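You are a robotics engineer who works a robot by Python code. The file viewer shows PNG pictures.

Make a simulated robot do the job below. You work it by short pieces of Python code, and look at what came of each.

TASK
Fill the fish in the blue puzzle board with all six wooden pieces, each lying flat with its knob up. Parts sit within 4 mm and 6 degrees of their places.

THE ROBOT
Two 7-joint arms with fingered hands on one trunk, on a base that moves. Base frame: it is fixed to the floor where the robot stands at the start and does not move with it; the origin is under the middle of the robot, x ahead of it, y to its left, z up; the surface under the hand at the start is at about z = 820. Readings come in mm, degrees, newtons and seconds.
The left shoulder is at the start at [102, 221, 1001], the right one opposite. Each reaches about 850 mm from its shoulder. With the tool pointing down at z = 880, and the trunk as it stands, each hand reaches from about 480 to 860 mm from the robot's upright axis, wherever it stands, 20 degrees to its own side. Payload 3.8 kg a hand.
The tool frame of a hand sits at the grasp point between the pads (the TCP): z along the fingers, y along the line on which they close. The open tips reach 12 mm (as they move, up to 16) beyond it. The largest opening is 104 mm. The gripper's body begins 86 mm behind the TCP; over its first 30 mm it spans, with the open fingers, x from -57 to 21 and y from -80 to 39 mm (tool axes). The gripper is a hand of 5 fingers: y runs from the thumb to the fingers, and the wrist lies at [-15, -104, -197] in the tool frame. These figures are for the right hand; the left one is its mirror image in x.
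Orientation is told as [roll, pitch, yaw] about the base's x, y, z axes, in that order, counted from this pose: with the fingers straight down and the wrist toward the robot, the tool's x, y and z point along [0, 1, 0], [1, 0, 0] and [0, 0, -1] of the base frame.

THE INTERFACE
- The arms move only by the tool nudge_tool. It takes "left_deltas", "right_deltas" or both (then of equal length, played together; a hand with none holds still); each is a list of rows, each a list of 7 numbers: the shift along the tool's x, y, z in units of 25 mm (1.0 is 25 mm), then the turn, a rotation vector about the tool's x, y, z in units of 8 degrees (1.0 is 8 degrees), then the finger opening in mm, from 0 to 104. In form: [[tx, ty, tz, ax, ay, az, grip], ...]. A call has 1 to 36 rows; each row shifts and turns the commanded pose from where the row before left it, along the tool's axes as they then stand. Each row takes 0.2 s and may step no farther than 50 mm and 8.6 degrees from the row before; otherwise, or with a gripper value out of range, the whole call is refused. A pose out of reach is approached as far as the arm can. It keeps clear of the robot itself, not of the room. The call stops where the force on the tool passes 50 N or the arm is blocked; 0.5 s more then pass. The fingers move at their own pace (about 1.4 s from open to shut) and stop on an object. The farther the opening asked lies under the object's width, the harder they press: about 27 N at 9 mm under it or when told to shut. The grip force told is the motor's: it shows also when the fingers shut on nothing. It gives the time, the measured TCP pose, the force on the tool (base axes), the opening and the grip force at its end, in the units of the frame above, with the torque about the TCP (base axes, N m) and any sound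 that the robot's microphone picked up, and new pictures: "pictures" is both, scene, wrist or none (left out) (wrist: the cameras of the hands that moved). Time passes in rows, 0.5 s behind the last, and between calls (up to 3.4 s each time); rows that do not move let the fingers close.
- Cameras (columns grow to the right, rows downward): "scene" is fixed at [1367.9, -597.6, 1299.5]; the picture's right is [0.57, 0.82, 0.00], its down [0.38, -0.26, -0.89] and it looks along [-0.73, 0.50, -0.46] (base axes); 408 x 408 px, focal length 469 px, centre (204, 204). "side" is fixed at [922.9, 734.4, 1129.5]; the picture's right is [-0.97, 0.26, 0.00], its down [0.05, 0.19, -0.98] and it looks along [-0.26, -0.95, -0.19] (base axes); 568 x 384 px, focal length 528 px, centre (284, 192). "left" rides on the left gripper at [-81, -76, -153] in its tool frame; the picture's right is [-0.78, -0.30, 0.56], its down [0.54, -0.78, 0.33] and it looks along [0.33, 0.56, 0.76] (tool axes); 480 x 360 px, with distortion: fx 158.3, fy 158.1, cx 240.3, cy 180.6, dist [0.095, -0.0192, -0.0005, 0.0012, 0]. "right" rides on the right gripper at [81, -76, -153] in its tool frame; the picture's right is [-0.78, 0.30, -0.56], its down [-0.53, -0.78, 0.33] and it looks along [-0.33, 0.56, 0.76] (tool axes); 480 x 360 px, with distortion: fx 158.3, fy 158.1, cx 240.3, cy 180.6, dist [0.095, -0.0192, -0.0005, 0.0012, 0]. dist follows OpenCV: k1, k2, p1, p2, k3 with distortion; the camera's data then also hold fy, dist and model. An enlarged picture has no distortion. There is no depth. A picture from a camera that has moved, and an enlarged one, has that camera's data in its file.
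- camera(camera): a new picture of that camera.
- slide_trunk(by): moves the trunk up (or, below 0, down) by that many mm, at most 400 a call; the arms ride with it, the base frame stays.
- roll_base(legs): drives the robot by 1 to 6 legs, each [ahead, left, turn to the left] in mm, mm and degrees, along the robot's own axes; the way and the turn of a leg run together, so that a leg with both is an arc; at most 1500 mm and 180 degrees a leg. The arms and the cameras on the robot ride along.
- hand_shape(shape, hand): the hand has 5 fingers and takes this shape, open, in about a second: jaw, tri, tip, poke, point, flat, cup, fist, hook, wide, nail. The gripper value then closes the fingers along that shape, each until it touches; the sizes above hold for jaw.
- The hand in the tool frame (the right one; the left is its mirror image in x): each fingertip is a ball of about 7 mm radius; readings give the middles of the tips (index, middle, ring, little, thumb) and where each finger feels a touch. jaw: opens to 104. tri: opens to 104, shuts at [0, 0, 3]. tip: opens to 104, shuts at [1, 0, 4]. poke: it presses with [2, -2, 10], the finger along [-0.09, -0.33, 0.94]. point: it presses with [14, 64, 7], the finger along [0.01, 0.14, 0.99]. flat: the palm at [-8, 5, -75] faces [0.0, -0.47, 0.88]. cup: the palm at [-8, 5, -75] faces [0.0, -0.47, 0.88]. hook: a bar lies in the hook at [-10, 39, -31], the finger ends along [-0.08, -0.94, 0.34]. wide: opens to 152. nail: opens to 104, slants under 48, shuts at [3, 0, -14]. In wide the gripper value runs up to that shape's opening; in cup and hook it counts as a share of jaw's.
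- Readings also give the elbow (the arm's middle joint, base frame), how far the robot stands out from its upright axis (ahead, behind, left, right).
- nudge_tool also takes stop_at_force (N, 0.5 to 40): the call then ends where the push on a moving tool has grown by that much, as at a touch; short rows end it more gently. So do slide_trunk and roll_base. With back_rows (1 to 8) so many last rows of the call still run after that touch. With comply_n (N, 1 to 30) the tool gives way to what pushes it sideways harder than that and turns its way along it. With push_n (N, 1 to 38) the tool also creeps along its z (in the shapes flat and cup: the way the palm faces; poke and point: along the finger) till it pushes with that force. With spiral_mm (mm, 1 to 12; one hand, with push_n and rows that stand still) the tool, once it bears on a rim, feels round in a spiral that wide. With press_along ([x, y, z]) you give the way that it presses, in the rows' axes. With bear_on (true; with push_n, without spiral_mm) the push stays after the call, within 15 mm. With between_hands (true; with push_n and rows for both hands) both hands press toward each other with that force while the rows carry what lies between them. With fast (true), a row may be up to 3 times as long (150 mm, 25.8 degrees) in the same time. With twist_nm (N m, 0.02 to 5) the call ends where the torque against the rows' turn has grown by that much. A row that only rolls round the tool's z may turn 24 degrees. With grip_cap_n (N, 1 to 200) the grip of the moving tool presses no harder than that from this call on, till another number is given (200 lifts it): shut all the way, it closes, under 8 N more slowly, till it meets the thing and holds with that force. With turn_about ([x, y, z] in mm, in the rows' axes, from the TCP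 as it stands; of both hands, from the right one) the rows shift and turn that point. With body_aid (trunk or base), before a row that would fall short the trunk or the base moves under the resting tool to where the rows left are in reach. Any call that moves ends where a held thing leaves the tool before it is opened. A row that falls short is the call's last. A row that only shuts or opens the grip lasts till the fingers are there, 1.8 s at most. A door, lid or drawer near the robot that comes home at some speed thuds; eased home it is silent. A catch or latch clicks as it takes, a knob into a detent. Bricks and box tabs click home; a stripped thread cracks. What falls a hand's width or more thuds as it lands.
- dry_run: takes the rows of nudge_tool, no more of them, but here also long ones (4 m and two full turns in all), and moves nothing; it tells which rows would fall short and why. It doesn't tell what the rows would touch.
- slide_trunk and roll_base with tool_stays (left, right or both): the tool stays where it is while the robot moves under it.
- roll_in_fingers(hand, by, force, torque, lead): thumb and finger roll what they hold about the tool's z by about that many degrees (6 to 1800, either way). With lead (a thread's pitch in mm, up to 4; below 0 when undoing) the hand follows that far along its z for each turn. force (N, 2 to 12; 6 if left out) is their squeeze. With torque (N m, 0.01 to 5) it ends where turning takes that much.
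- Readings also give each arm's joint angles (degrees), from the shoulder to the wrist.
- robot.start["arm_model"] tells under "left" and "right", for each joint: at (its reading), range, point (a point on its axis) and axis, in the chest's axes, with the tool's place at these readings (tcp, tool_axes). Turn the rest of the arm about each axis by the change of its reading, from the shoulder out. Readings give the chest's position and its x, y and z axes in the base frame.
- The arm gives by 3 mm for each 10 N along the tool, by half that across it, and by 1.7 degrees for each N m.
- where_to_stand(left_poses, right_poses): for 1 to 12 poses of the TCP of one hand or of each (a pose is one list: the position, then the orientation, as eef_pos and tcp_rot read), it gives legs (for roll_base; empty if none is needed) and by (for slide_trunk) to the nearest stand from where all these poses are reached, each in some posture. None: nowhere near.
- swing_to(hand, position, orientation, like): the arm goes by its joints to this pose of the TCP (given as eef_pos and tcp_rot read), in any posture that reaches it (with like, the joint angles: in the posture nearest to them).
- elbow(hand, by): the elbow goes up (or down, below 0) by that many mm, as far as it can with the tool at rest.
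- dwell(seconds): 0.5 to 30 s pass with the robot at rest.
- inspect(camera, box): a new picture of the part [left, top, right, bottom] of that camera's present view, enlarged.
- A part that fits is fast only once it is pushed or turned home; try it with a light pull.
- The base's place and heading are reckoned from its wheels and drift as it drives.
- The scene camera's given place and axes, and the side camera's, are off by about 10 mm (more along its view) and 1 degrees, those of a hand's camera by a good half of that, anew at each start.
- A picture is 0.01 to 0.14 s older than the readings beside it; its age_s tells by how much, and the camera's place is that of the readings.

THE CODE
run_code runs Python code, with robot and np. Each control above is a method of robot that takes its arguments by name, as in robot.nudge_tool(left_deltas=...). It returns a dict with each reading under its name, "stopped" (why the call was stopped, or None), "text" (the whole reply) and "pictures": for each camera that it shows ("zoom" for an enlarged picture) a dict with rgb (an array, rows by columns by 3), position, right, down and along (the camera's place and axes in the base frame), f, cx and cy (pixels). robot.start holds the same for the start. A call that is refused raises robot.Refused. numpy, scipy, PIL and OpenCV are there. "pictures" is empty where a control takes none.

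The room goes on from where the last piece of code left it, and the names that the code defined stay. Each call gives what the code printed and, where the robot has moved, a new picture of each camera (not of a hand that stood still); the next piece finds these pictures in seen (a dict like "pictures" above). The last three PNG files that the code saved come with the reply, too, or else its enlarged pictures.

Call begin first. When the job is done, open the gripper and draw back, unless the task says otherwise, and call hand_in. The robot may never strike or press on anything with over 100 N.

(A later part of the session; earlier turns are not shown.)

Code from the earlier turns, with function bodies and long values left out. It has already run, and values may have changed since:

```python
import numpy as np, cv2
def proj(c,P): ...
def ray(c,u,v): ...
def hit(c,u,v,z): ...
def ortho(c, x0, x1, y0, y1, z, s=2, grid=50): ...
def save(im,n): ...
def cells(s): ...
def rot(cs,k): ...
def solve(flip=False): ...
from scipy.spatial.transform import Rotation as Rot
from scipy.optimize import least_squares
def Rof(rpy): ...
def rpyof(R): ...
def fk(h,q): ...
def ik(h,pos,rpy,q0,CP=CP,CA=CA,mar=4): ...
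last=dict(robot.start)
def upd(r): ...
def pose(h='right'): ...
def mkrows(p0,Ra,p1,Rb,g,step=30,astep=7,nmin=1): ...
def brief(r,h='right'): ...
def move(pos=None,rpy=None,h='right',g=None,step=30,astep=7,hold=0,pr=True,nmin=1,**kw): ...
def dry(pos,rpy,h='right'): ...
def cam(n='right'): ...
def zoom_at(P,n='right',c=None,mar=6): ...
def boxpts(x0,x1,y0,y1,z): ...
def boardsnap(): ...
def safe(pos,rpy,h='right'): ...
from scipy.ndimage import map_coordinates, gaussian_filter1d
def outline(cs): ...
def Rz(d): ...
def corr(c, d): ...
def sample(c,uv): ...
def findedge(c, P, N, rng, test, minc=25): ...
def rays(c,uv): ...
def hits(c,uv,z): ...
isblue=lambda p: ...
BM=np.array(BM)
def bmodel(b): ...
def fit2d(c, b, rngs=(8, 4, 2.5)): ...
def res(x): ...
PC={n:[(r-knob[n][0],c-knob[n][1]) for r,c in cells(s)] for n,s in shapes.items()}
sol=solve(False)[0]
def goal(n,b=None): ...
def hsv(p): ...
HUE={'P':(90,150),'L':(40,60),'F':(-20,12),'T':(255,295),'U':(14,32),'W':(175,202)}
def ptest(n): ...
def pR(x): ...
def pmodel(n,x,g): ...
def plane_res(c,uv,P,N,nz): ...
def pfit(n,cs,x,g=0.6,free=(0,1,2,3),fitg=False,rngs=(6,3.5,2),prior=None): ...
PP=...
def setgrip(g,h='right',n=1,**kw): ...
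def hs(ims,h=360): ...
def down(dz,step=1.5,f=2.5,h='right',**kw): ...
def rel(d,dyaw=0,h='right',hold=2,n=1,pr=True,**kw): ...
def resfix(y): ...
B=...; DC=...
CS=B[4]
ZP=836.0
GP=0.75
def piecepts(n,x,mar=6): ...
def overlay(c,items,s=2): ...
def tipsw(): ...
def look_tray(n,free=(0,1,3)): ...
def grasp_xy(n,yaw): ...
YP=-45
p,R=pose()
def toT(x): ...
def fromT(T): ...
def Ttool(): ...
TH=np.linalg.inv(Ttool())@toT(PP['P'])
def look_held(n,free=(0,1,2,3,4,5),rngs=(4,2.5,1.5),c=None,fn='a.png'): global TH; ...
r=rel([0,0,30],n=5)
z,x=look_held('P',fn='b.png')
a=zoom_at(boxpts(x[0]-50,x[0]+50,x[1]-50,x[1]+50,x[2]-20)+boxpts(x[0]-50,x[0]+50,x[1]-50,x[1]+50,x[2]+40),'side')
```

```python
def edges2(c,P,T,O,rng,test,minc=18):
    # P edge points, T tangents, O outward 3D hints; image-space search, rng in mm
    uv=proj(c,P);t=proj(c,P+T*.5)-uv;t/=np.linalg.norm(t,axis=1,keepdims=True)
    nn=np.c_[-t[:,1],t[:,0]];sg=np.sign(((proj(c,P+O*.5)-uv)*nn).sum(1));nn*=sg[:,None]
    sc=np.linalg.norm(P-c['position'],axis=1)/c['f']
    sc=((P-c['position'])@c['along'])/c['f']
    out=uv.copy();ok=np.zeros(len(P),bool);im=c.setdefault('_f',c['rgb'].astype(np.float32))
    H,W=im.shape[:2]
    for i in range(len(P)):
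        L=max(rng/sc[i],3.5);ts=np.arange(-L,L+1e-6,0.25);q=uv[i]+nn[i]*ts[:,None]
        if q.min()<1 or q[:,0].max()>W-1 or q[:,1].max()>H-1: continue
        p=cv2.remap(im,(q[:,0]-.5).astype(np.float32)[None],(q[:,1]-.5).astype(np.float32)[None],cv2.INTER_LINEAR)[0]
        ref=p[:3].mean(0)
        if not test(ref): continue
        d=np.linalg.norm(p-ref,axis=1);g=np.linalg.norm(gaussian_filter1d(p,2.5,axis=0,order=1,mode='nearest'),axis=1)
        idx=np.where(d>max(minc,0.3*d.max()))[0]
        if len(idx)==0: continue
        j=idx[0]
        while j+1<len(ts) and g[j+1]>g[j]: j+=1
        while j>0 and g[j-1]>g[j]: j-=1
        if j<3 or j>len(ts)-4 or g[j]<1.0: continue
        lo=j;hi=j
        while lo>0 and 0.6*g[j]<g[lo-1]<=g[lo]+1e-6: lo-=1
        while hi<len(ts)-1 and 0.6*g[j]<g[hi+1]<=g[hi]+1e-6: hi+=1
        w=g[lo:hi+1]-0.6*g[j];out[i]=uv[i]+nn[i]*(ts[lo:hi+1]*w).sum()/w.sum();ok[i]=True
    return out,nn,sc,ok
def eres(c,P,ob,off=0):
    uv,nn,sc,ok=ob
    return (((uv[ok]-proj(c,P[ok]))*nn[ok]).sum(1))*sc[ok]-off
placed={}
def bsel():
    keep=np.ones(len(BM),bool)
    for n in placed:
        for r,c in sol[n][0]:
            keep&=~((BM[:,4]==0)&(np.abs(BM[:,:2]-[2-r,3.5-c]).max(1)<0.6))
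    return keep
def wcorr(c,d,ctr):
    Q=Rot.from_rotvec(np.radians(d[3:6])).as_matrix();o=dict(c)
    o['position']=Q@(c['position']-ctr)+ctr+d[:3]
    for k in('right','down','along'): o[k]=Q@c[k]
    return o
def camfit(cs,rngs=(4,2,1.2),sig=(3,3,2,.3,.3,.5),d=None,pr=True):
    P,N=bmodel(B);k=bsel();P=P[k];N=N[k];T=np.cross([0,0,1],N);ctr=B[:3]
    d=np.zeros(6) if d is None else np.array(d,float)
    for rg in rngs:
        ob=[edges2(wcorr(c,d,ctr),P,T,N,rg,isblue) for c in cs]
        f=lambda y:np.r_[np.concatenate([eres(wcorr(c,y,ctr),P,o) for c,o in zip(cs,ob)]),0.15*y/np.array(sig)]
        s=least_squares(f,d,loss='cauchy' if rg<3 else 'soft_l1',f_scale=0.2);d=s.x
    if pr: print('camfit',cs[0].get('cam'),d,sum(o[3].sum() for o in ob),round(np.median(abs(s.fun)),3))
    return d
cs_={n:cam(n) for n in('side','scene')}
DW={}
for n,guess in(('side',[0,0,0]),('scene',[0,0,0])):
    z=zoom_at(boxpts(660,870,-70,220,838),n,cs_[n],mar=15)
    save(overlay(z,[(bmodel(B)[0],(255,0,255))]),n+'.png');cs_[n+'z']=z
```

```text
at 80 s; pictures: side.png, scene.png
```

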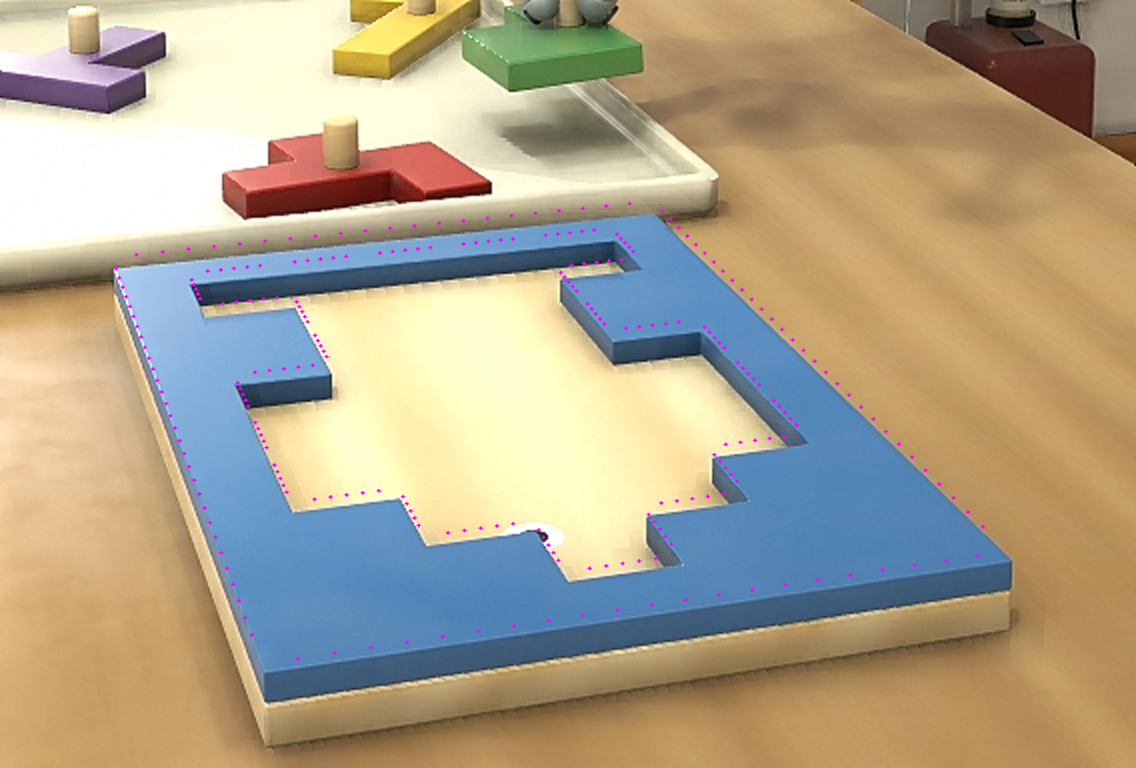

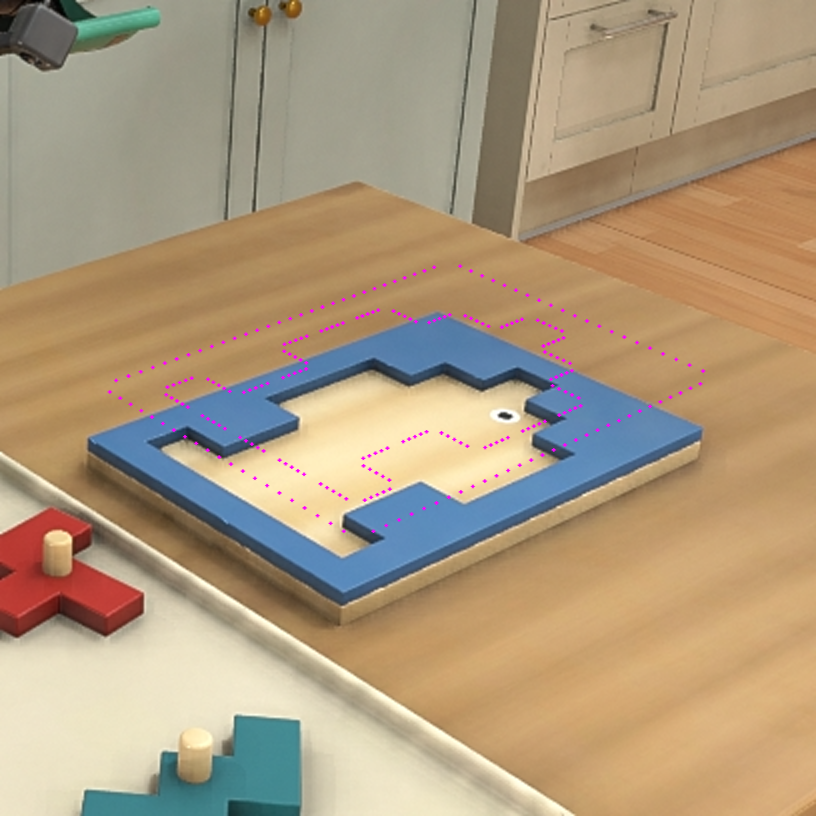

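```python
def bcorner(sa,sb): return Rz(B[3])@np.array([sa*(2.5*B[4]+B[6]),sb*(4*B[4]+B[6]),0])+B[:3]
man={'side':[((1,1),(265,673)),((-1,1),(1012,560)),((-1,-1),(656,214)),((1,-1),(113,269))],
     'scene':[((1,1),(703,428)),((-1,1),(439,312)),((-1,-1),(88,438)),((1,-1),(342,594))]}
for n in man:
    z=cs_[n+'z'];P=np.array([bcorner(*a) for a,_ in man[n]]);U=np.array([b for _,b in man[n]])/2
    s=least_squares(lambda d:np.r_[(proj(wcorr(z,d,B[:3]),P)-U).ravel(),d*np.array([.02,.02,.02,.3,.3,.3])],np.zeros(6));print(s.x,s.fun[:8])
    zs_=[z]+[zoom_at(boxpts(660,870,y0,y1,838),n,cs_[n],mar=12) for y0,y1 in((-70,70),(70,220))]
    DW[n]=camfit(zs_,rngs=(2,1.5,1.2),sig=(40,40,40,2,2,2),d=s.x)
    cs_[n+'all']=zs_
    zz=zoom_at(boxpts(660,1000,-400,220,838),n,cs_[n],mar=5)
    save(overlay(wcorr(zz,DW[n],B[:3]),[(bmodel(B)[0],(255,0,255))]+[(pmodel(k,np.r_[PP[k][:2],ZP,PP[k][3:]],GP)[0],(255,0,255)) for k in 'FWLTU'],3),n+'.png')
```

```text
[ 0.23 -2.47  2.22 -0.53  0.08  0.06] [-0.19 -0.11  0.24  0.14 -0.48 -0.18  0.4   0.15]
camfit side [-0.08 -3.62  1.83 -0.53  0.16  0.07] 726 0.066
[-4.76 10.73 25.35  0.48  0.86  0.11] [ 0.08  0.16 -0.11 -0.2   0.07  0.13 -0.05 -0.12]
camfit scene [-7.23 13.3  23.29  0.7   0.94 -0.1 ] 697 0.084
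at 80 s; pictures: side.png, scene.png
```

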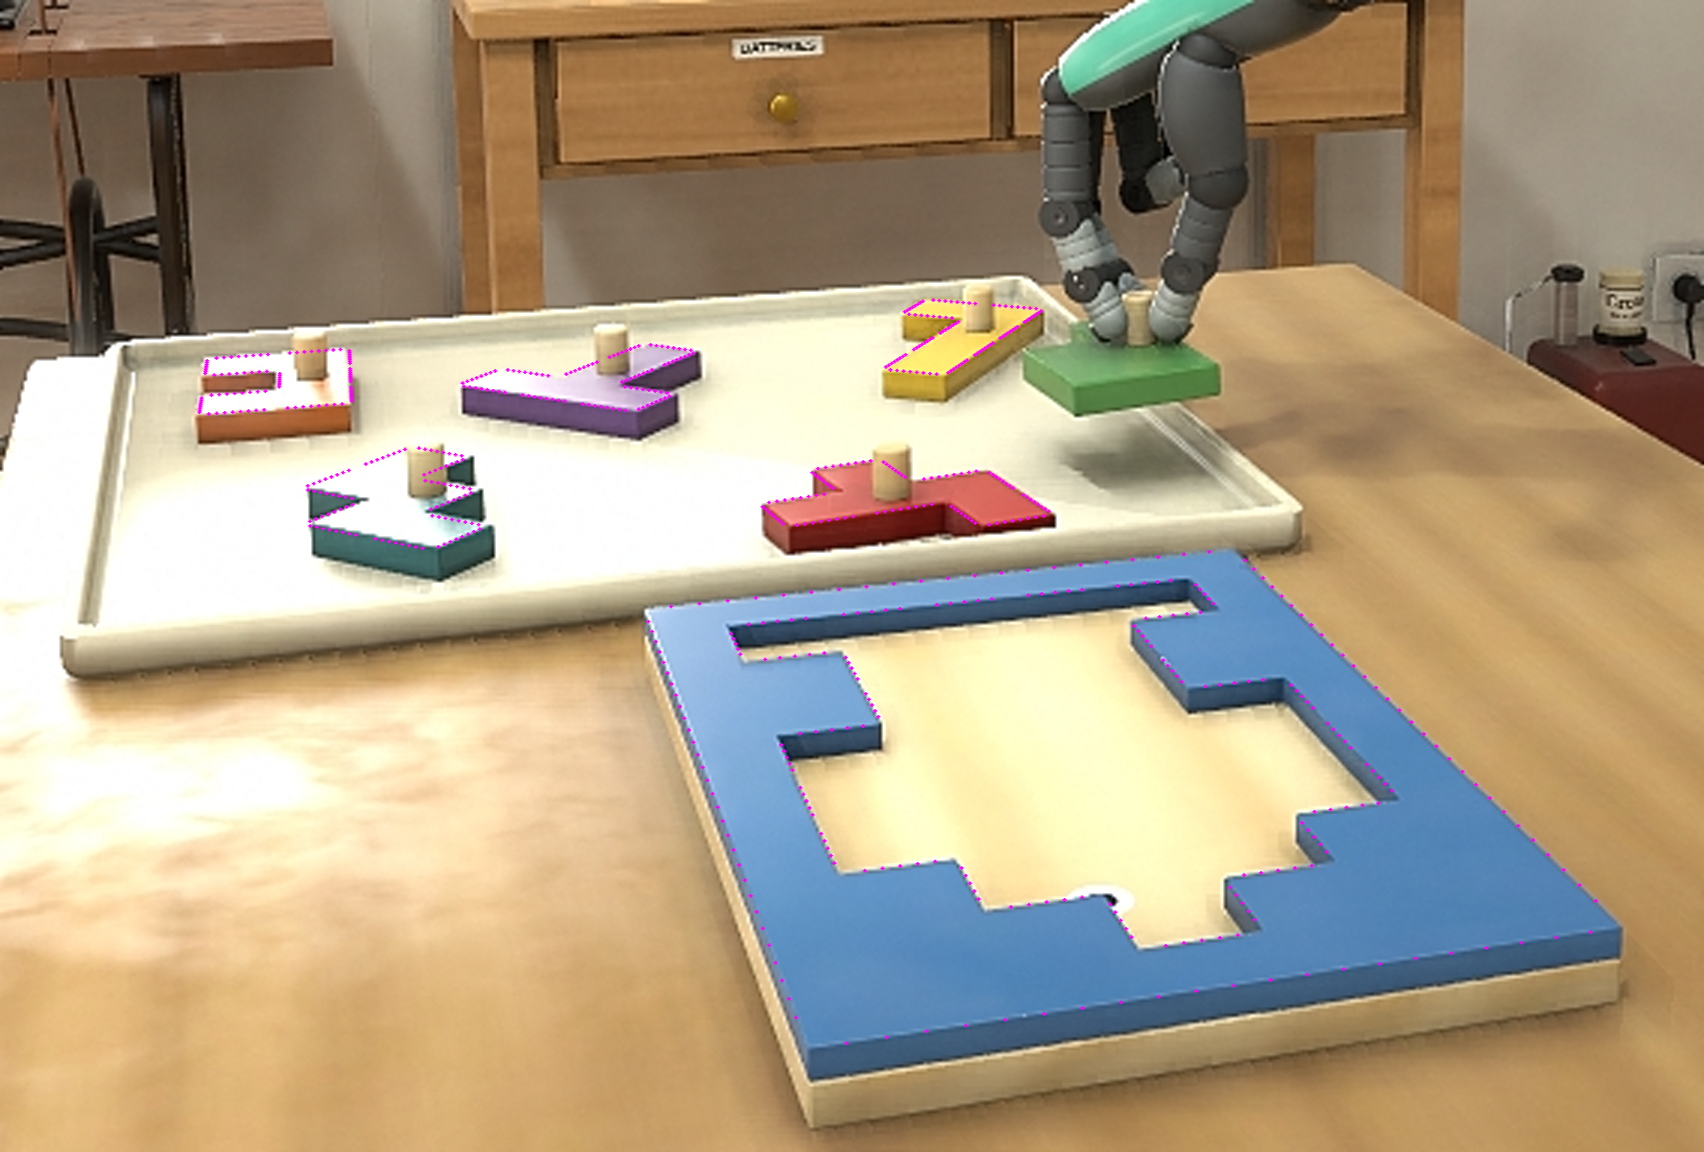

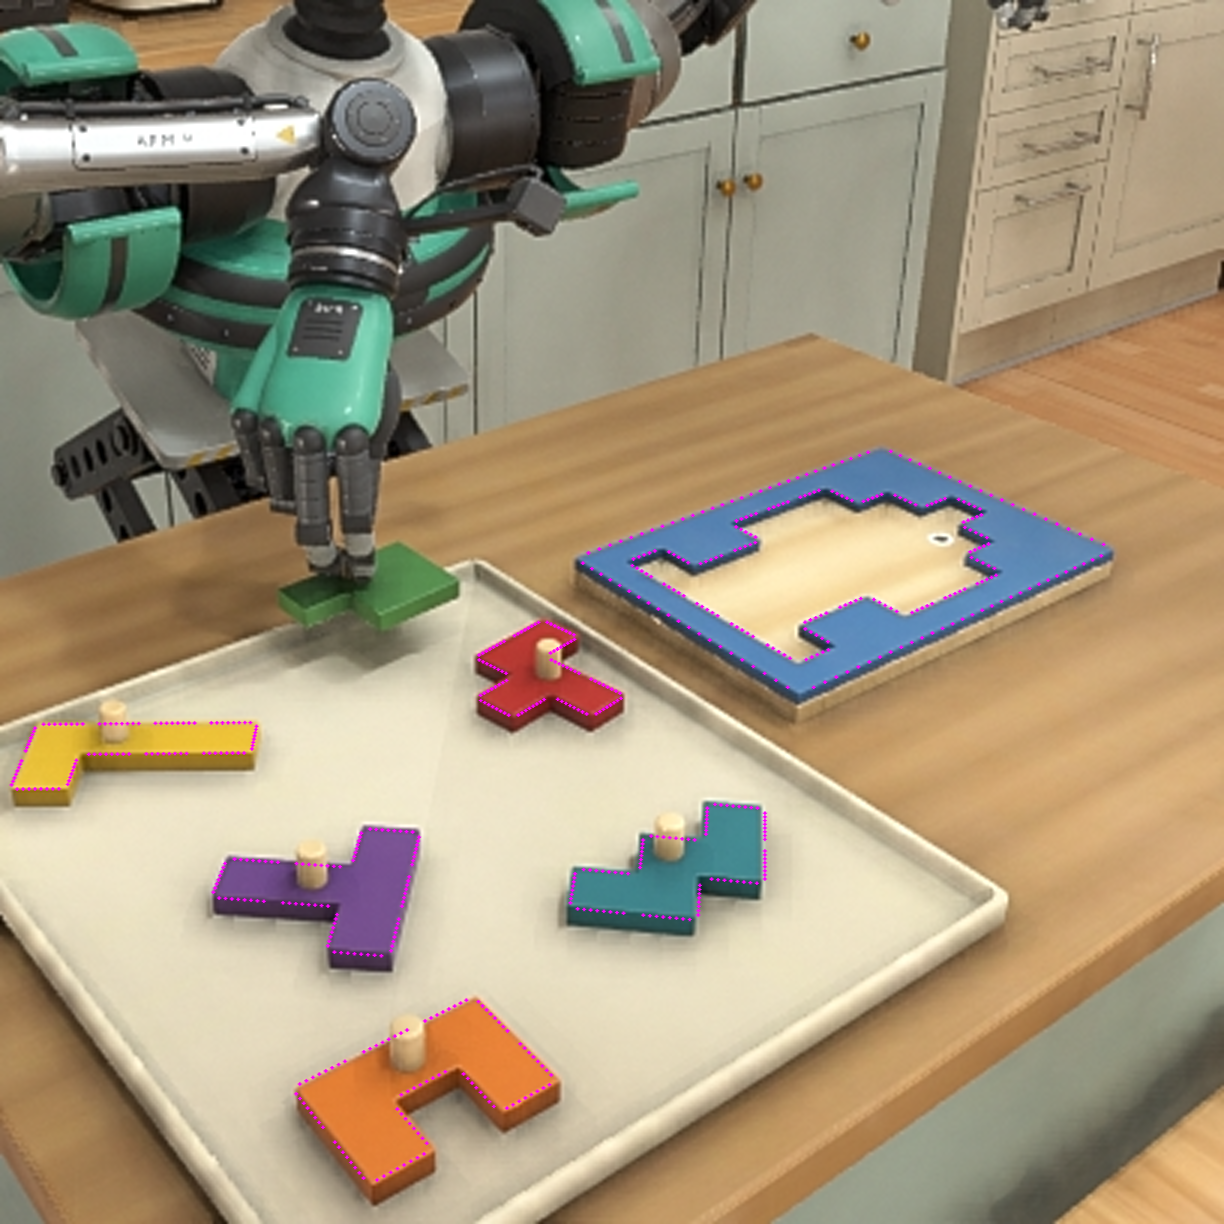

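```python
TK=10.0
def pedges(n,x,g,tk,cpos,sel=None):
    # returns top pts, bottom pts, tangents, normals, facing flags
    P,N=pmodel(n,x,g);nz=pR(x)[:,2]
    return P,P-nz*tk,np.cross(nz,N),N,nz,((cpos-P)*N).sum(1)
def occluded(n,x,Q,cpos,tk,g):
    # is the way from Q to the camera blocked by the piece itself or its knob
    R=pR(x);q=(Q-x[:3])@R;cp=(cpos-x[:3])@R;d=cp-q;d/=np.linalg.norm(d,axis=1,keepdims=True)
    S_=q[:,None,:]+d[:,None,:]*np.arange(1.5,90,1.0)[None,:,None]
    ins=np.zeros(S_.shape[:2],bool)
    for r,c in PC[n]: ins|=(abs(S_[...,0]+r*CS)<CS/2-g)&(abs(S_[...,1]+c*CS)<CS/2-g)
    ins&=(S_[...,2]<0.3)&(S_[...,2]>-tk)
    kn=(np.hypot(S_[...,0],S_[...,1])<8)&(S_[...,2]>0)&(S_[...,2]<19.5)
    return (ins|kn).any(1)
def ptest2(n):
    def t(p):
        h,s,v=hsv(p)
        if h>330: h-=360
        return HUE[n][0]-3<h<HUE[n][1]+3 and s>(0.55 if n in 'LU' else 0.2) and v>0.10
    return t
def mfit(n,cs,x,free=(0,1,2,3,4,5),rngs=(3,2,1.2),fitshape=False,bottom=True,prior=None,ret=False):
    x=np.array(x,float);free=list(free);sh=np.array([GP,TK,BC])
    for rg in rngs:
        ob=[]
        for c in cs:
            P,Pb,T,N,nz,fc=pedges(n,x,sh[0],sh[1],c['position'])
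            dist=np.linalg.norm(c['position']-x[:3])
            o1=list(edges2(c,P,T,N,rg,ptest2(n),14));o1[3]&=~occluded(n,x,P+nz*.4,c['position'],sh[1],sh[0])
            wall=fc/dist*sh[1]
            o1[3]&=(wall<0.1)|(wall>1.6)
            o2=list(edges2(c,Pb,T,-np.tile(nz,(len(P),1)),rg,ptest2(n),14))
            o2[3]&=(wall>rg+0.5)&~occluded(n,x,Pb+N*.4,c['position'],sh[1],sh[0])&bottom
            ob.append((o1,o2,wall>0.1))
        def f(y):
            xx=x.copy();xx[free]=y[:len(free)];s_=y[len(free):] if fitshape else sh;o=[]
            for c,(o1,o2,cr) in zip(cs,ob):
                P,Pb,*_=pedges(n,xx,s_[0],s_[1],c['position'])
                o+=[eres(c,P,o1,np.where(cr[o1[3]],s_[2],0))*np.where(cr[o1[3]],0.6,1),eres(c,Pb,o2)]
            if prior is not None: o.append(prior(xx))
            return np.concatenate(o)
        s=least_squares(f,np.r_[x[free],sh if fitshape else []],loss='cauchy' if rg<2.5 else 'soft_l1',f_scale=0.25)
        x[free]=s.x[:len(free)]
        if fitshape: sh=s.x[len(free):]
    info=dict(n=[(int(o[0][3].sum()),int(o[1][3].sum())) for o in ob],med=round(float(np.median(abs(s.fun))),3))
    if fitshape: info['shape']=sh
    return x,info,ob
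def show(n,cs,x,ob,fn='a.png',extra=None):
    ims=[]
    for c,(o1,o2,_) in zip(cs,ob):
        P,Pb,*_=pedges(n,x,GP,TK,c['position'])
        it=[(P[o1[3]],(255,0,255)),(Pb[o2[3]],(0,255,255)),(P[~o1[3]],(120,120,120))]
        if extra is not None: it+=extra
        ims.append(overlay(c,it,2))
    save(hs(ims,520),fn)
BC=0.0
def fixz(n,P): 
    z=zoom_at(P,n,wcorr(cs_[n],DW[n],B[:3]),mar=3);return wcorr(z,DW[n],B[:3])
for n in 'FL':
    x=np.r_[PP[n][:2],ZP,PP[n][3],0,0]
    cs=[fixz(k,piecepts(n,x)) for k in('side','scene')]
    x,info,ob=mfit(n,cs,x,fitshape=True);print(n,x,info)
show(n,cs,x,ob,'b.png')
x=fromT(Ttool()@TH)
cs=[fixz(k,piecepts('P',x)) for k in('side','scene')]
x1,info,ob=mfit('P',cs,x,fitshape=True);print(x1,info)
show('P',cs,x1,ob)
```

```text
F [ 769.26 -146.03  836.42   11.67    0.09   -0.05] {'n': [(87, 26), (88, 41)], 'med': 0.074, 'shape': array([ 0.85, 11.16, -0.46])}
L [ 695.61 -356.29  836.3   -34.01    0.68    0.81] {'n': [(58, 31), (81, 40)], 'med': 0.093, 'shape': array([ 0.59, 10.16, -0.08])}
[ 667.4  -202.89  867.92    6.16    0.67    2.46] {'n': [(62, 32), (70, 40)], 'med': 0.095, 'shape': array([ 0.89, 11.16, -0.46])}
at 80 s; pictures: b.png, a.png
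```

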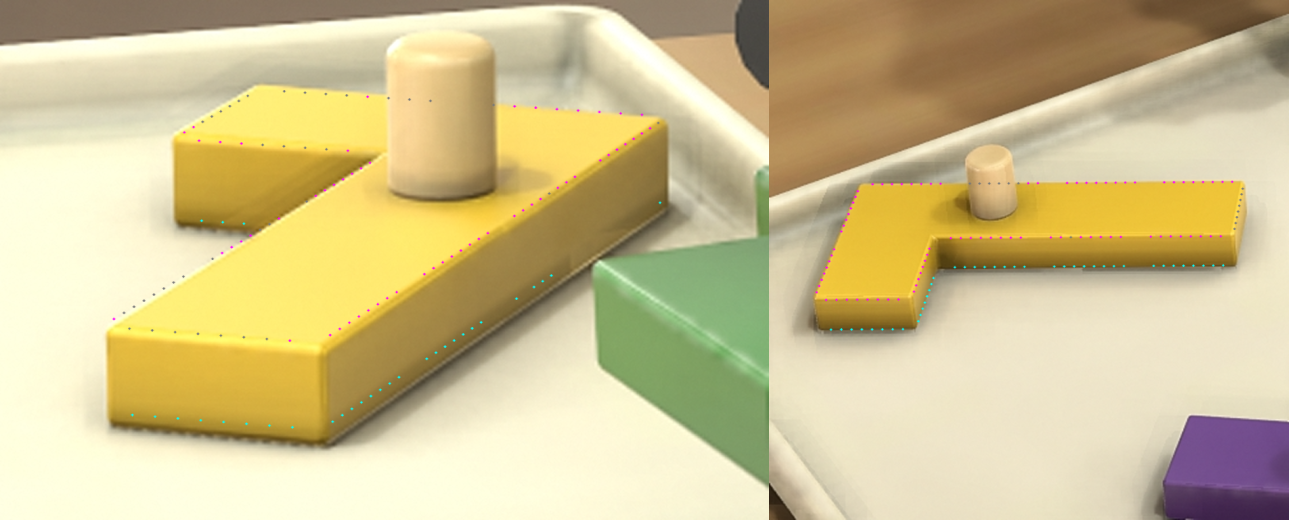

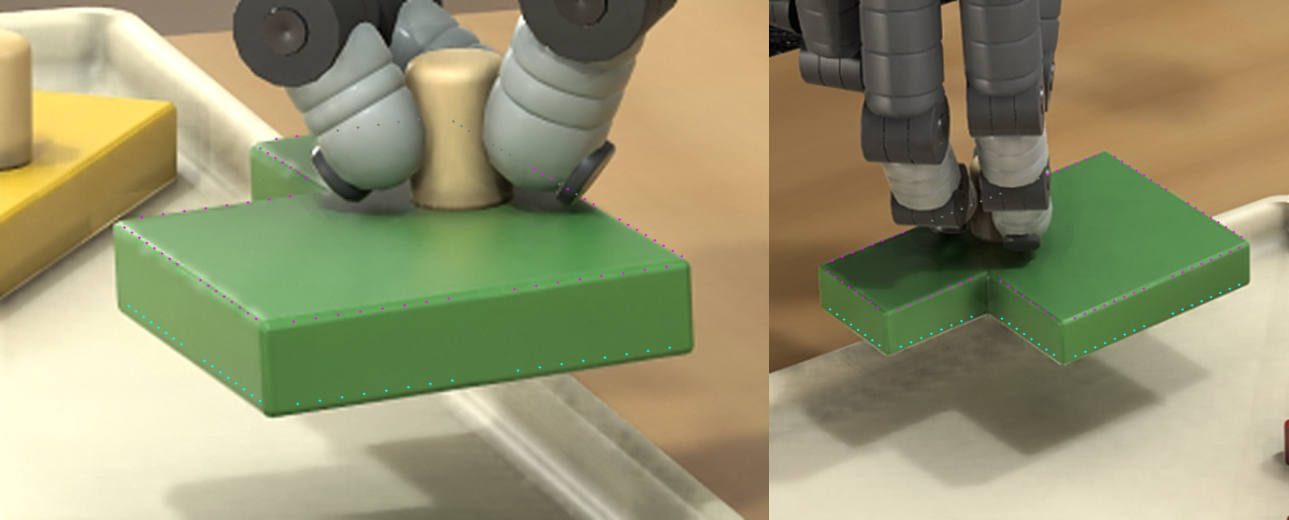

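```python
TK=11.2;GP=0.85;BC=-0.45
x1,info,ob=mfit('P',cs,x1);TH=np.linalg.inv(Ttool())@toT(x1)
def toolfor(xp):
    T=toT(np.array(xp,float))@np.linalg.inv(TH);return T[:3,3],rpyof(T[:3,:3])
OFF={n:np.zeros(3) for n in PC}
def gpose(n,z):
    p,yw=goal(n);return np.array([p[0]+OFF[n][0],p[1]+OFF[n][1],z,yw+OFF[n][2],0,0])
def measure(n,x=None,rngs=(3,2,1.2),fn='a.png',hand=True,**kw):
    global TH,XH,DH
    c=cam()
    x=fromT(Ttool()@TH) if x is None else x
    cs=[]
    if hand:
        cc=corr(c,DC)
        zb_=corr(zoom_at(boxpts(670,860,-60,215,838),c=cc),DC)
        zp=corr(zoom_at(piecepts(n,x,10),c=cc),DC)
        DH=camfit([zb_,zp]);cs.append(wcorr(zp,DH,B[:3]))
        Q=Rot.from_rotvec(np.radians(DH[3:])).as_matrix();x=np.array(x);x[:3]=Q@(x[:3]-B[:3])+B[:3]+DH[:3]
    cs+=[fixz(k,piecepts(n,x,10)) for k in('side','scene')]
    x,info,ob=mfit(n,cs,x,rngs=rngs,**kw)
    XH=x
    Tt=Ttool()
    if hand:
        Tc=np.eye(4);Tc[:3,:3]=Q;Tc[:3,3]=B[:3]-Q@B[:3]+DH[:3];Tt=Tc@Tt
    TH=np.linalg.inv(Tt)@toT(x)
    g=gpose(n,x[2]);e=x-g;e[3]=(e[3]+180)%360-180
    print(n,'at',x,'ERR',e[[0,1,3,4,5]],info,'in tool',TH[:3,3])
    show(n,cs,x,ob,fn);measure.cs=cs
    return x
def correct(n,z,x=None,hold=2,**kw):
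    # move so that the piece goes from its measured pose to the goal at height z
    x=XH if x is None else x
    D=toT(gpose(n,z))@np.linalg.inv(toT(x));T=D@Ttool()
    return move(T[:3,3],rpyof(T[:3,:3]),hold=hold,**kw)
rel([0,0,30],n=2)
p,o=toolfor(gpose('P',895));print(p,o)
assert safe(p,o)
r=move(p,o,step=20,astep=5);print(r['right_elbow'],r['right_joint angles'])
p,o=toolfor(gpose('P',862))
r=move(p,o,step=8,hold=2);print(r['right_elbow'])
x=measure('P',rngs=(5,3,2,1.2))
```

```text
t 81.2 stop None pos [664.1, -203.8, 912.9] rot [0.3, 0.4, -45.3] F [-0.1, 0.0, -0.2] w 3.3 gf 10.1
[704.83  89.01 909.06] [  1.44  -1.73 -49.6 ]
t 84.7 stop None pos [704.9, 89.7, 905.6] rot [1.3, -1.7, -49.3] F [-0.5, -0.1, -0.2] w 2.5 gf 10.0
[550.8, -161.6, 1116.7] [132.8, -6.2, -98.6, 80.4, 85.7, -108.8, 129.5]
t 86.3 stop None pos [705.1, 88.0, 876.4] rot [1.3, -1.8, -49.9] F [-0.6, -0.1, -0.6] w 2.5 gf 9.7
[562.9, -163.6, 1086.7]
camfit right [ 1.06  1.02 -1.42 -0.18  0.07  0.03] 200 0.047
P at [708.84  88.1  863.07   2.03   0.09   0.78] ERR [ 0.84 -0.93  0.18  0.09  0.78] {'n': [(54, 16), (57, 17), (63, 40)], 'med': 0.132} in tool [ 1.13  2.08 12.06]
at 86 s; pictures: scene, right, side, a.png
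```

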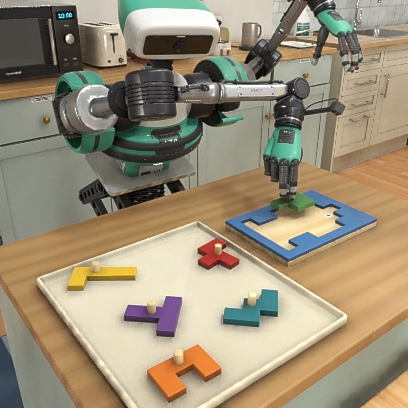

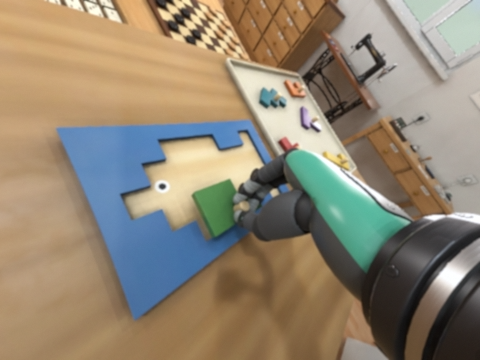

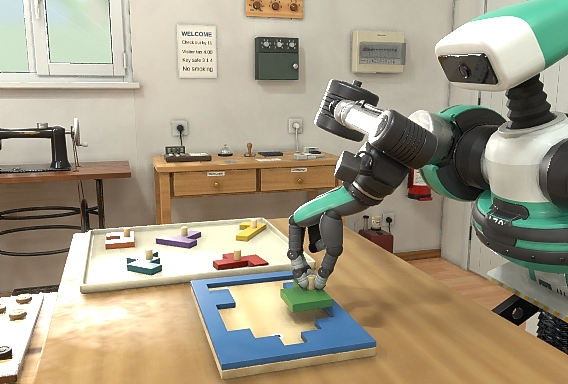

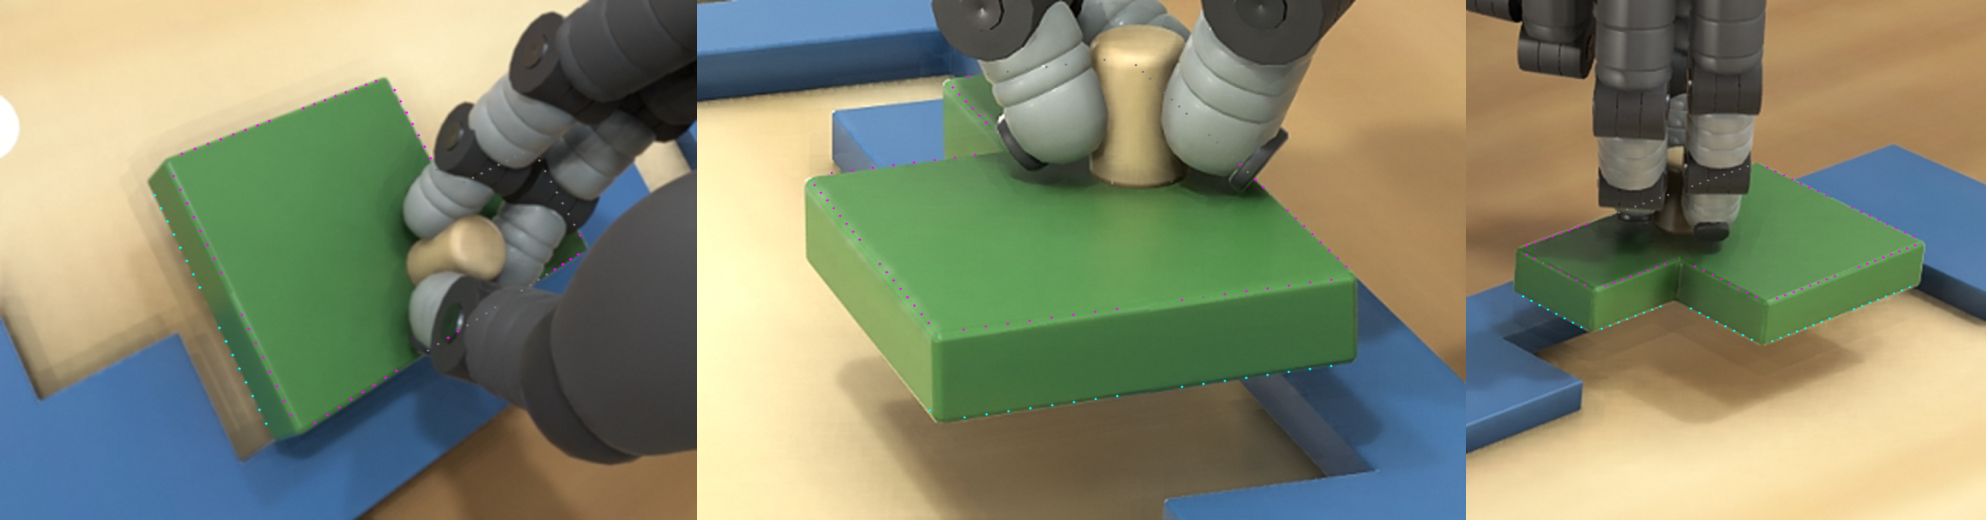

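```python
correct('P',854,step=3)
x=measure('P')
for i,c in enumerate(measure.cs):
    print(mfit('P',[c],x,free=(0,1,3),rngs=(1.5,))[0]-x)
```

```text
t 87.6 stop None pos [705.5, 88.6, 865.9] rot [2.0, -2.6, -49.9] F [-0.1, 0.0, -1.1] w 1.6 gf 10.4
camfit right [-0.37  0.74  0.27 -0.19  0.06  0.  ] 199 0.046
P at [708.04  89.37 852.72   9.62   1.31  -3.67] ERR [ 0.04  0.34  7.76  1.31 -3.67] {'n': [(49, 10), (63, 32), (62, 40)], 'med': 0.139} in tool [ 1.73  1.26 13.6 ]
[0.35 0.09 0.   0.13 0.   0.  ]
[ 0.14 -0.2   0.    0.34  0.    0.  ]
[-0.12 -0.07  0.   -0.21  0.    0.  ]
at 88 s; pictures: scene, right, side, a.png
```

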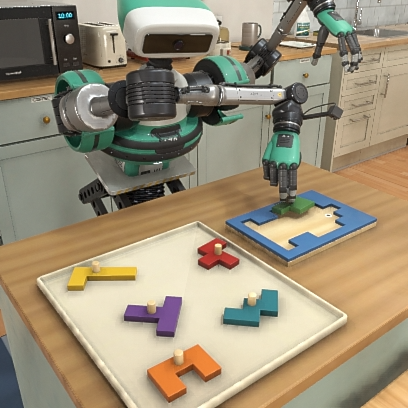

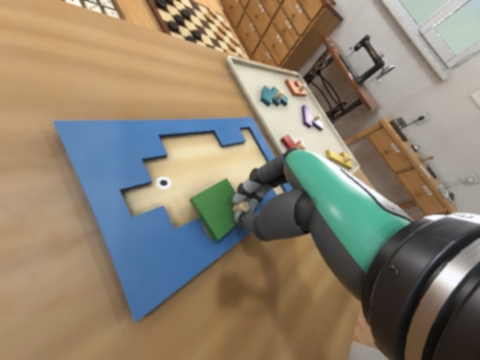

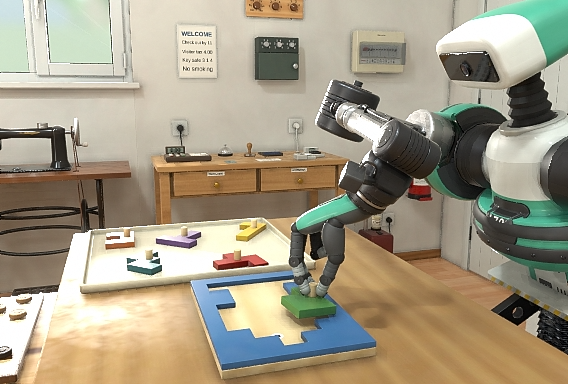

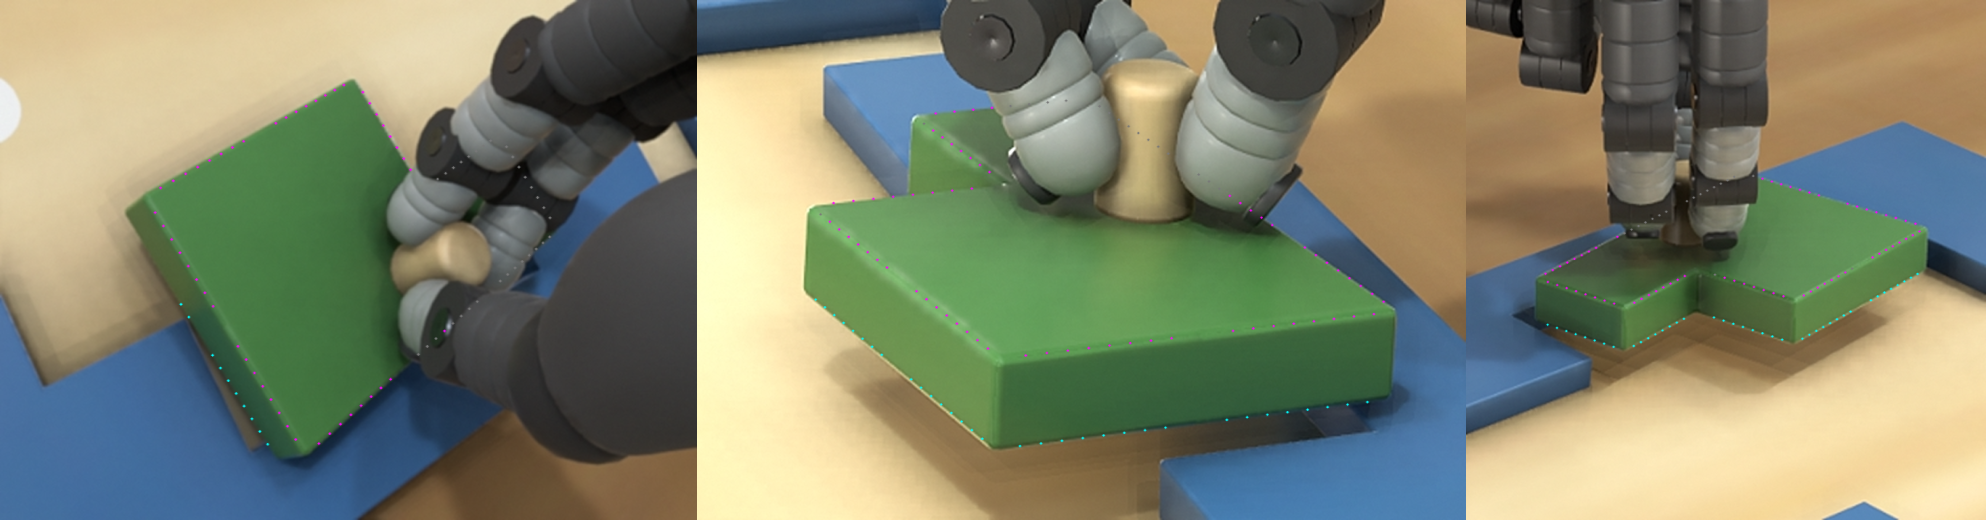

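```python
def fing(r=None):
    r=r or last
    print('   w',r['right_grip_width'],'gf',r['right_grip_force'],[r['right_fingertips'][i] for i in(0,1,4)],r.get('right_touch'))
fing()
for i in range(3):
    r=upd(robot.dwell(seconds=1.0));fing(r);x=measure('P',XH)
```

```text
w 1.6 gf 10.4 [[9.7, 8.8, 3.6], [-8.5, 8.0, 3.3], [-0.8, -8.9, 3.1]] [[6.0, 5.8, 4.1], [-3.9, 4.9, 4.9], None, None, [-0.3, -3.5, 2.6]]
   w 2.1 gf 9.7 [[9.7, 8.8, 3.6], [-8.5, 8.0, 3.3], [0.4, -9.7, 2.7]] [[6.7, 5.3, 4.0], [-4.5, 5.0, 5.0], None, None, [1.1, -4.3, 2.3]]
camfit right [-0.16  0.75  0.13 -0.2   0.08  0.02] 203 0.053
P at [708.22  89.39 852.91   8.31   1.08  -3.21] ERR [ 0.21  0.35  6.46  1.08 -3.21] {'n': [(52, 9), (62, 32), (63, 40)], 'med': 0.135} in tool [ 1.75  1.35 13.5 ]
   w 1.2 gf 9.7 [[9.7, 8.8, 3.6], [-9.3, 7.0, 3.0], [0.4, -9.7, 2.7]] [[6.4, 6.2, 4.7], [-4.1, 5.7, 4.0], None, None, [1.4, -3.6, 3.0]]
camfit right [-0.26  0.74  0.16 -0.19  0.08  0.02] 203 0.049
P at [708.15  89.01 852.8    5.96  -1.38  -3.12] ERR [ 0.15 -0.03  4.1  -1.38 -3.12] {'n': [(52, 8), (60, 32), (64, 40)], 'med': 0.125} in tool [ 1.53  1.66 13.65]
   w 1.2 gf 10.0 [[9.7, 8.8, 3.6], [-9.3, 7.0, 3.0], [-0.2, -8.5, 3.5]] [[7.9, 5.9, 4.3], [-3.6, 5.1, 4.7], None, None, [0.6, -3.9, 3.7]]
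camfit right [-0.26  0.74  0.15 -0.19  0.08  0.01] 201 0.049
P at [708.2   88.92 852.76   5.2   -1.74  -3.22] ERR [ 0.2  -0.11  3.35 -1.74 -3.22] {'n': [(51, 8), (61, 32), (63, 40)], 'med': 0.135} in tool [ 1.51  1.75 13.69]
at 91 s; pictures: scene, side, a.png
```

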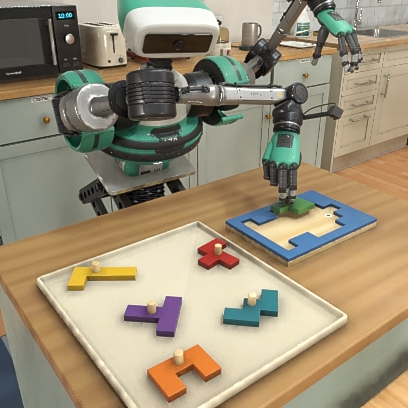

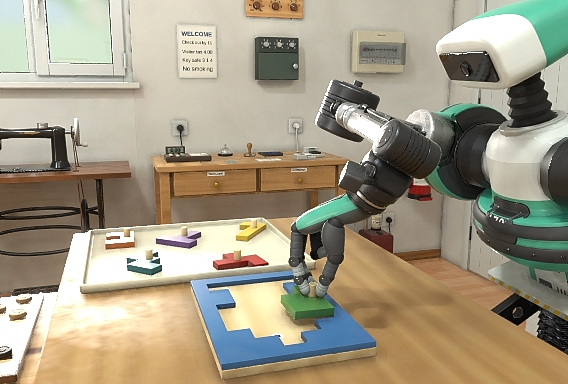

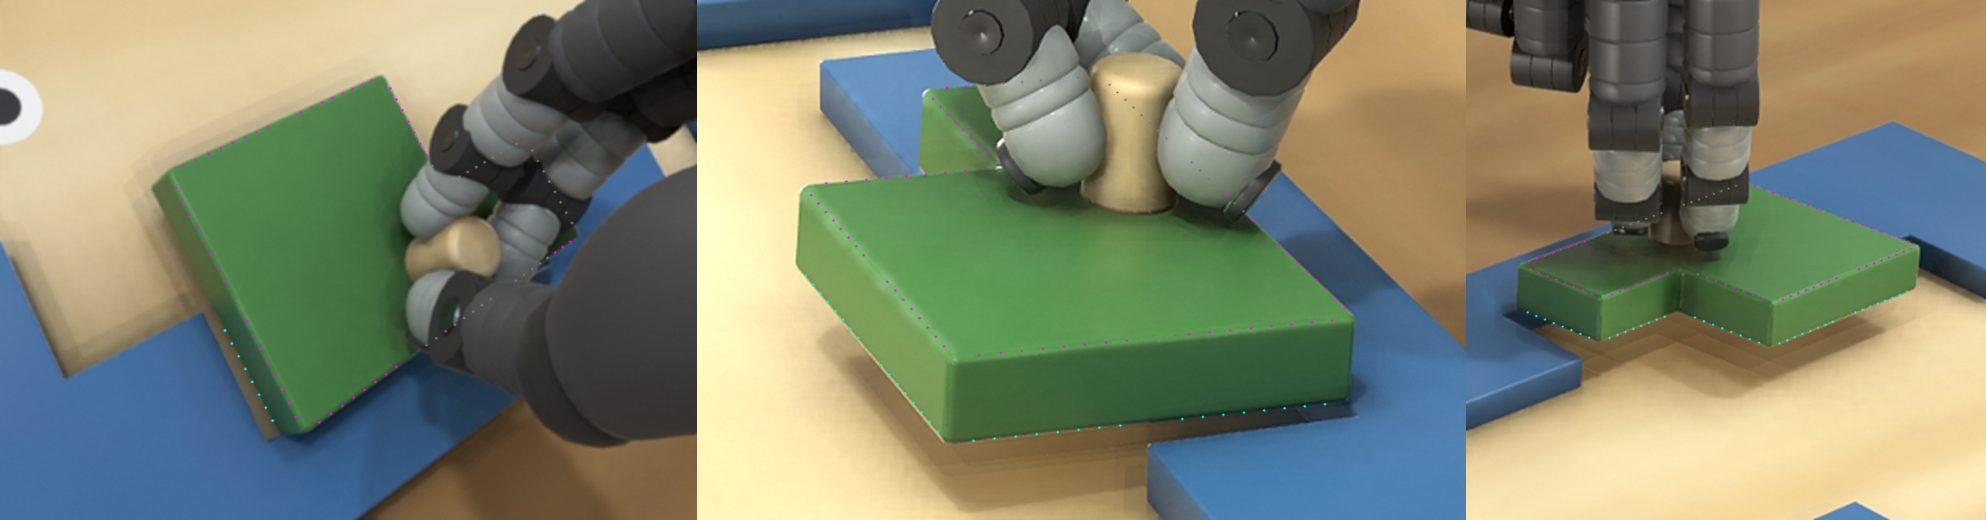

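```python
rel([0,0,5])
for i in range(6):
    r=upd(robot.dwell(seconds=1.5));fing(r);x=measure('P',rngs=(4,2,1.2))
```

```text
t 91.4 stop None pos [706.0, 89.6, 873.4] rot [2.0, -2.6, -49.8] F [0.0, 0.1, -0.3] w 1.2 gf 10.1
   w 1.2 gf 10.4 [[9.7, 8.8, 3.6], [-9.3, 7.0, 3.0], [-0.2, -8.5, 3.5]] [[7.0, 5.7, 4.3], [-4.0, 5.0, 3.5], None, None, [0.5, -3.7, 3.2]]
camfit right [-0.15  0.46  0.4  -0.15  0.07 -0.07] 200 0.05
P at [708.55  89.19 859.02   5.1   -1.73  -3.13] ERR [ 0.54  0.15  3.24 -1.73 -3.13] {'n': [(52, 8), (59, 32), (63, 40)], 'med': 0.134} in tool [ 0.9   2.08 14.97]
   w 2.6 gf 9.6 [[9.8, 10.3, 3.6], [-9.3, 7.0, 3.0], [1.7, -8.7, 3.4]] [[6.3, 7.5, 4.3], [-3.9, 4.9, 3.7], None, None, [1.6, -2.8, 3.0]]
camfit right [-0.13  0.44  0.4  -0.15  0.06 -0.07] 200 0.045
P at [708.51  88.98 859.29   2.15   0.06  -1.09] ERR [ 0.51 -0.06  0.29  0.06 -1.09] {'n': [(54, 16), (57, 17), (62, 40)], 'med': 0.161} in tool [ 0.67  2.14 14.68]
   w 1.0 gf 10.3 [[9.8, 10.3, 3.6], [-9.3, 7.0, 3.0], [0.9, -8.6, 2.8]] [[6.1, 6.8, 3.9], [-3.9, 5.8, 4.1], None, None, [1.1, -2.8, 4.4]]
camfit right [-0.12  0.44  0.4  -0.16  0.07 -0.07] 199 0.05
P at [708.61  88.76 858.96   2.35  -1.21  -2.13] ERR [ 0.61 -0.28  0.5  -1.21 -2.13] {'n': [(54, 10), (59, 17), (64, 40)], 'med': 0.139} in tool [ 0.57  2.35 15.04]
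   w 1.0 gf 9.8 [[9.8, 10.3, 3.6], [-9.3, 7.0, 3.0], [0.9, -8.6, 2.8]] [[6.1, 7.6, 4.0], [-4.0, 4.7, 3.9], None, None, [1.1, -4.3, 3.7]]
camfit right [-0.12  0.44  0.41 -0.17  0.07 -0.08] 200 0.049
P at [708.62  88.79 858.96   2.36  -1.24  -2.11] ERR [ 0.61 -0.25  0.51 -1.24 -2.11] {'n': [(54, 13), (60, 17), (64, 40)], 'med': 0.13} in tool [ 0.6   2.33 15.04]
   w 1.4 gf 10.4 [[9.8, 10.3, 3.6], [-9.9, 7.2, 4.3], [0.9, -8.6, 2.8]] [[5.8, 6.7, 4.3], [-5.7, 4.9, 3.9], None, None, [1.1, -3.3, 2.6]]
camfit right [-0.12  0.44  0.39 -0.16  0.07 -0.08] 198 0.048
P at [708.65  88.73 859.04   3.24  -0.59  -2.11] ERR [ 0.65 -0.31  1.38 -0.59 -2.11] {'n': [(54, 10), (60, 21), (64, 40)], 'med': 0.16} in tool [ 0.59  2.4  14.94]
   w 1.4 gf 10.0 [[9.8, 10.3, 3.6], [-9.9, 7.2, 4.3], [0.9, -8.6, 2.8]] [[6.6, 7.3, 3.8], [-4.7, 4.5, 3.9], None, None, [1.2, -3.4, 2.8]]
camfit right [-0.12  0.44  0.39 -0.16  0.06 -0.07] 198 0.051
P at [708.56  88.75 859.     3.37  -0.71  -2.1 ] ERR [ 0.56 -0.28  1.51 -0.71 -2.1 ] {'n': [(54, 10), (60, 22), (64, 40)], 'med': 0.147} in tool [ 0.54  2.32 14.97]
at 100 s; pictures: scene, right, side, a.png
```

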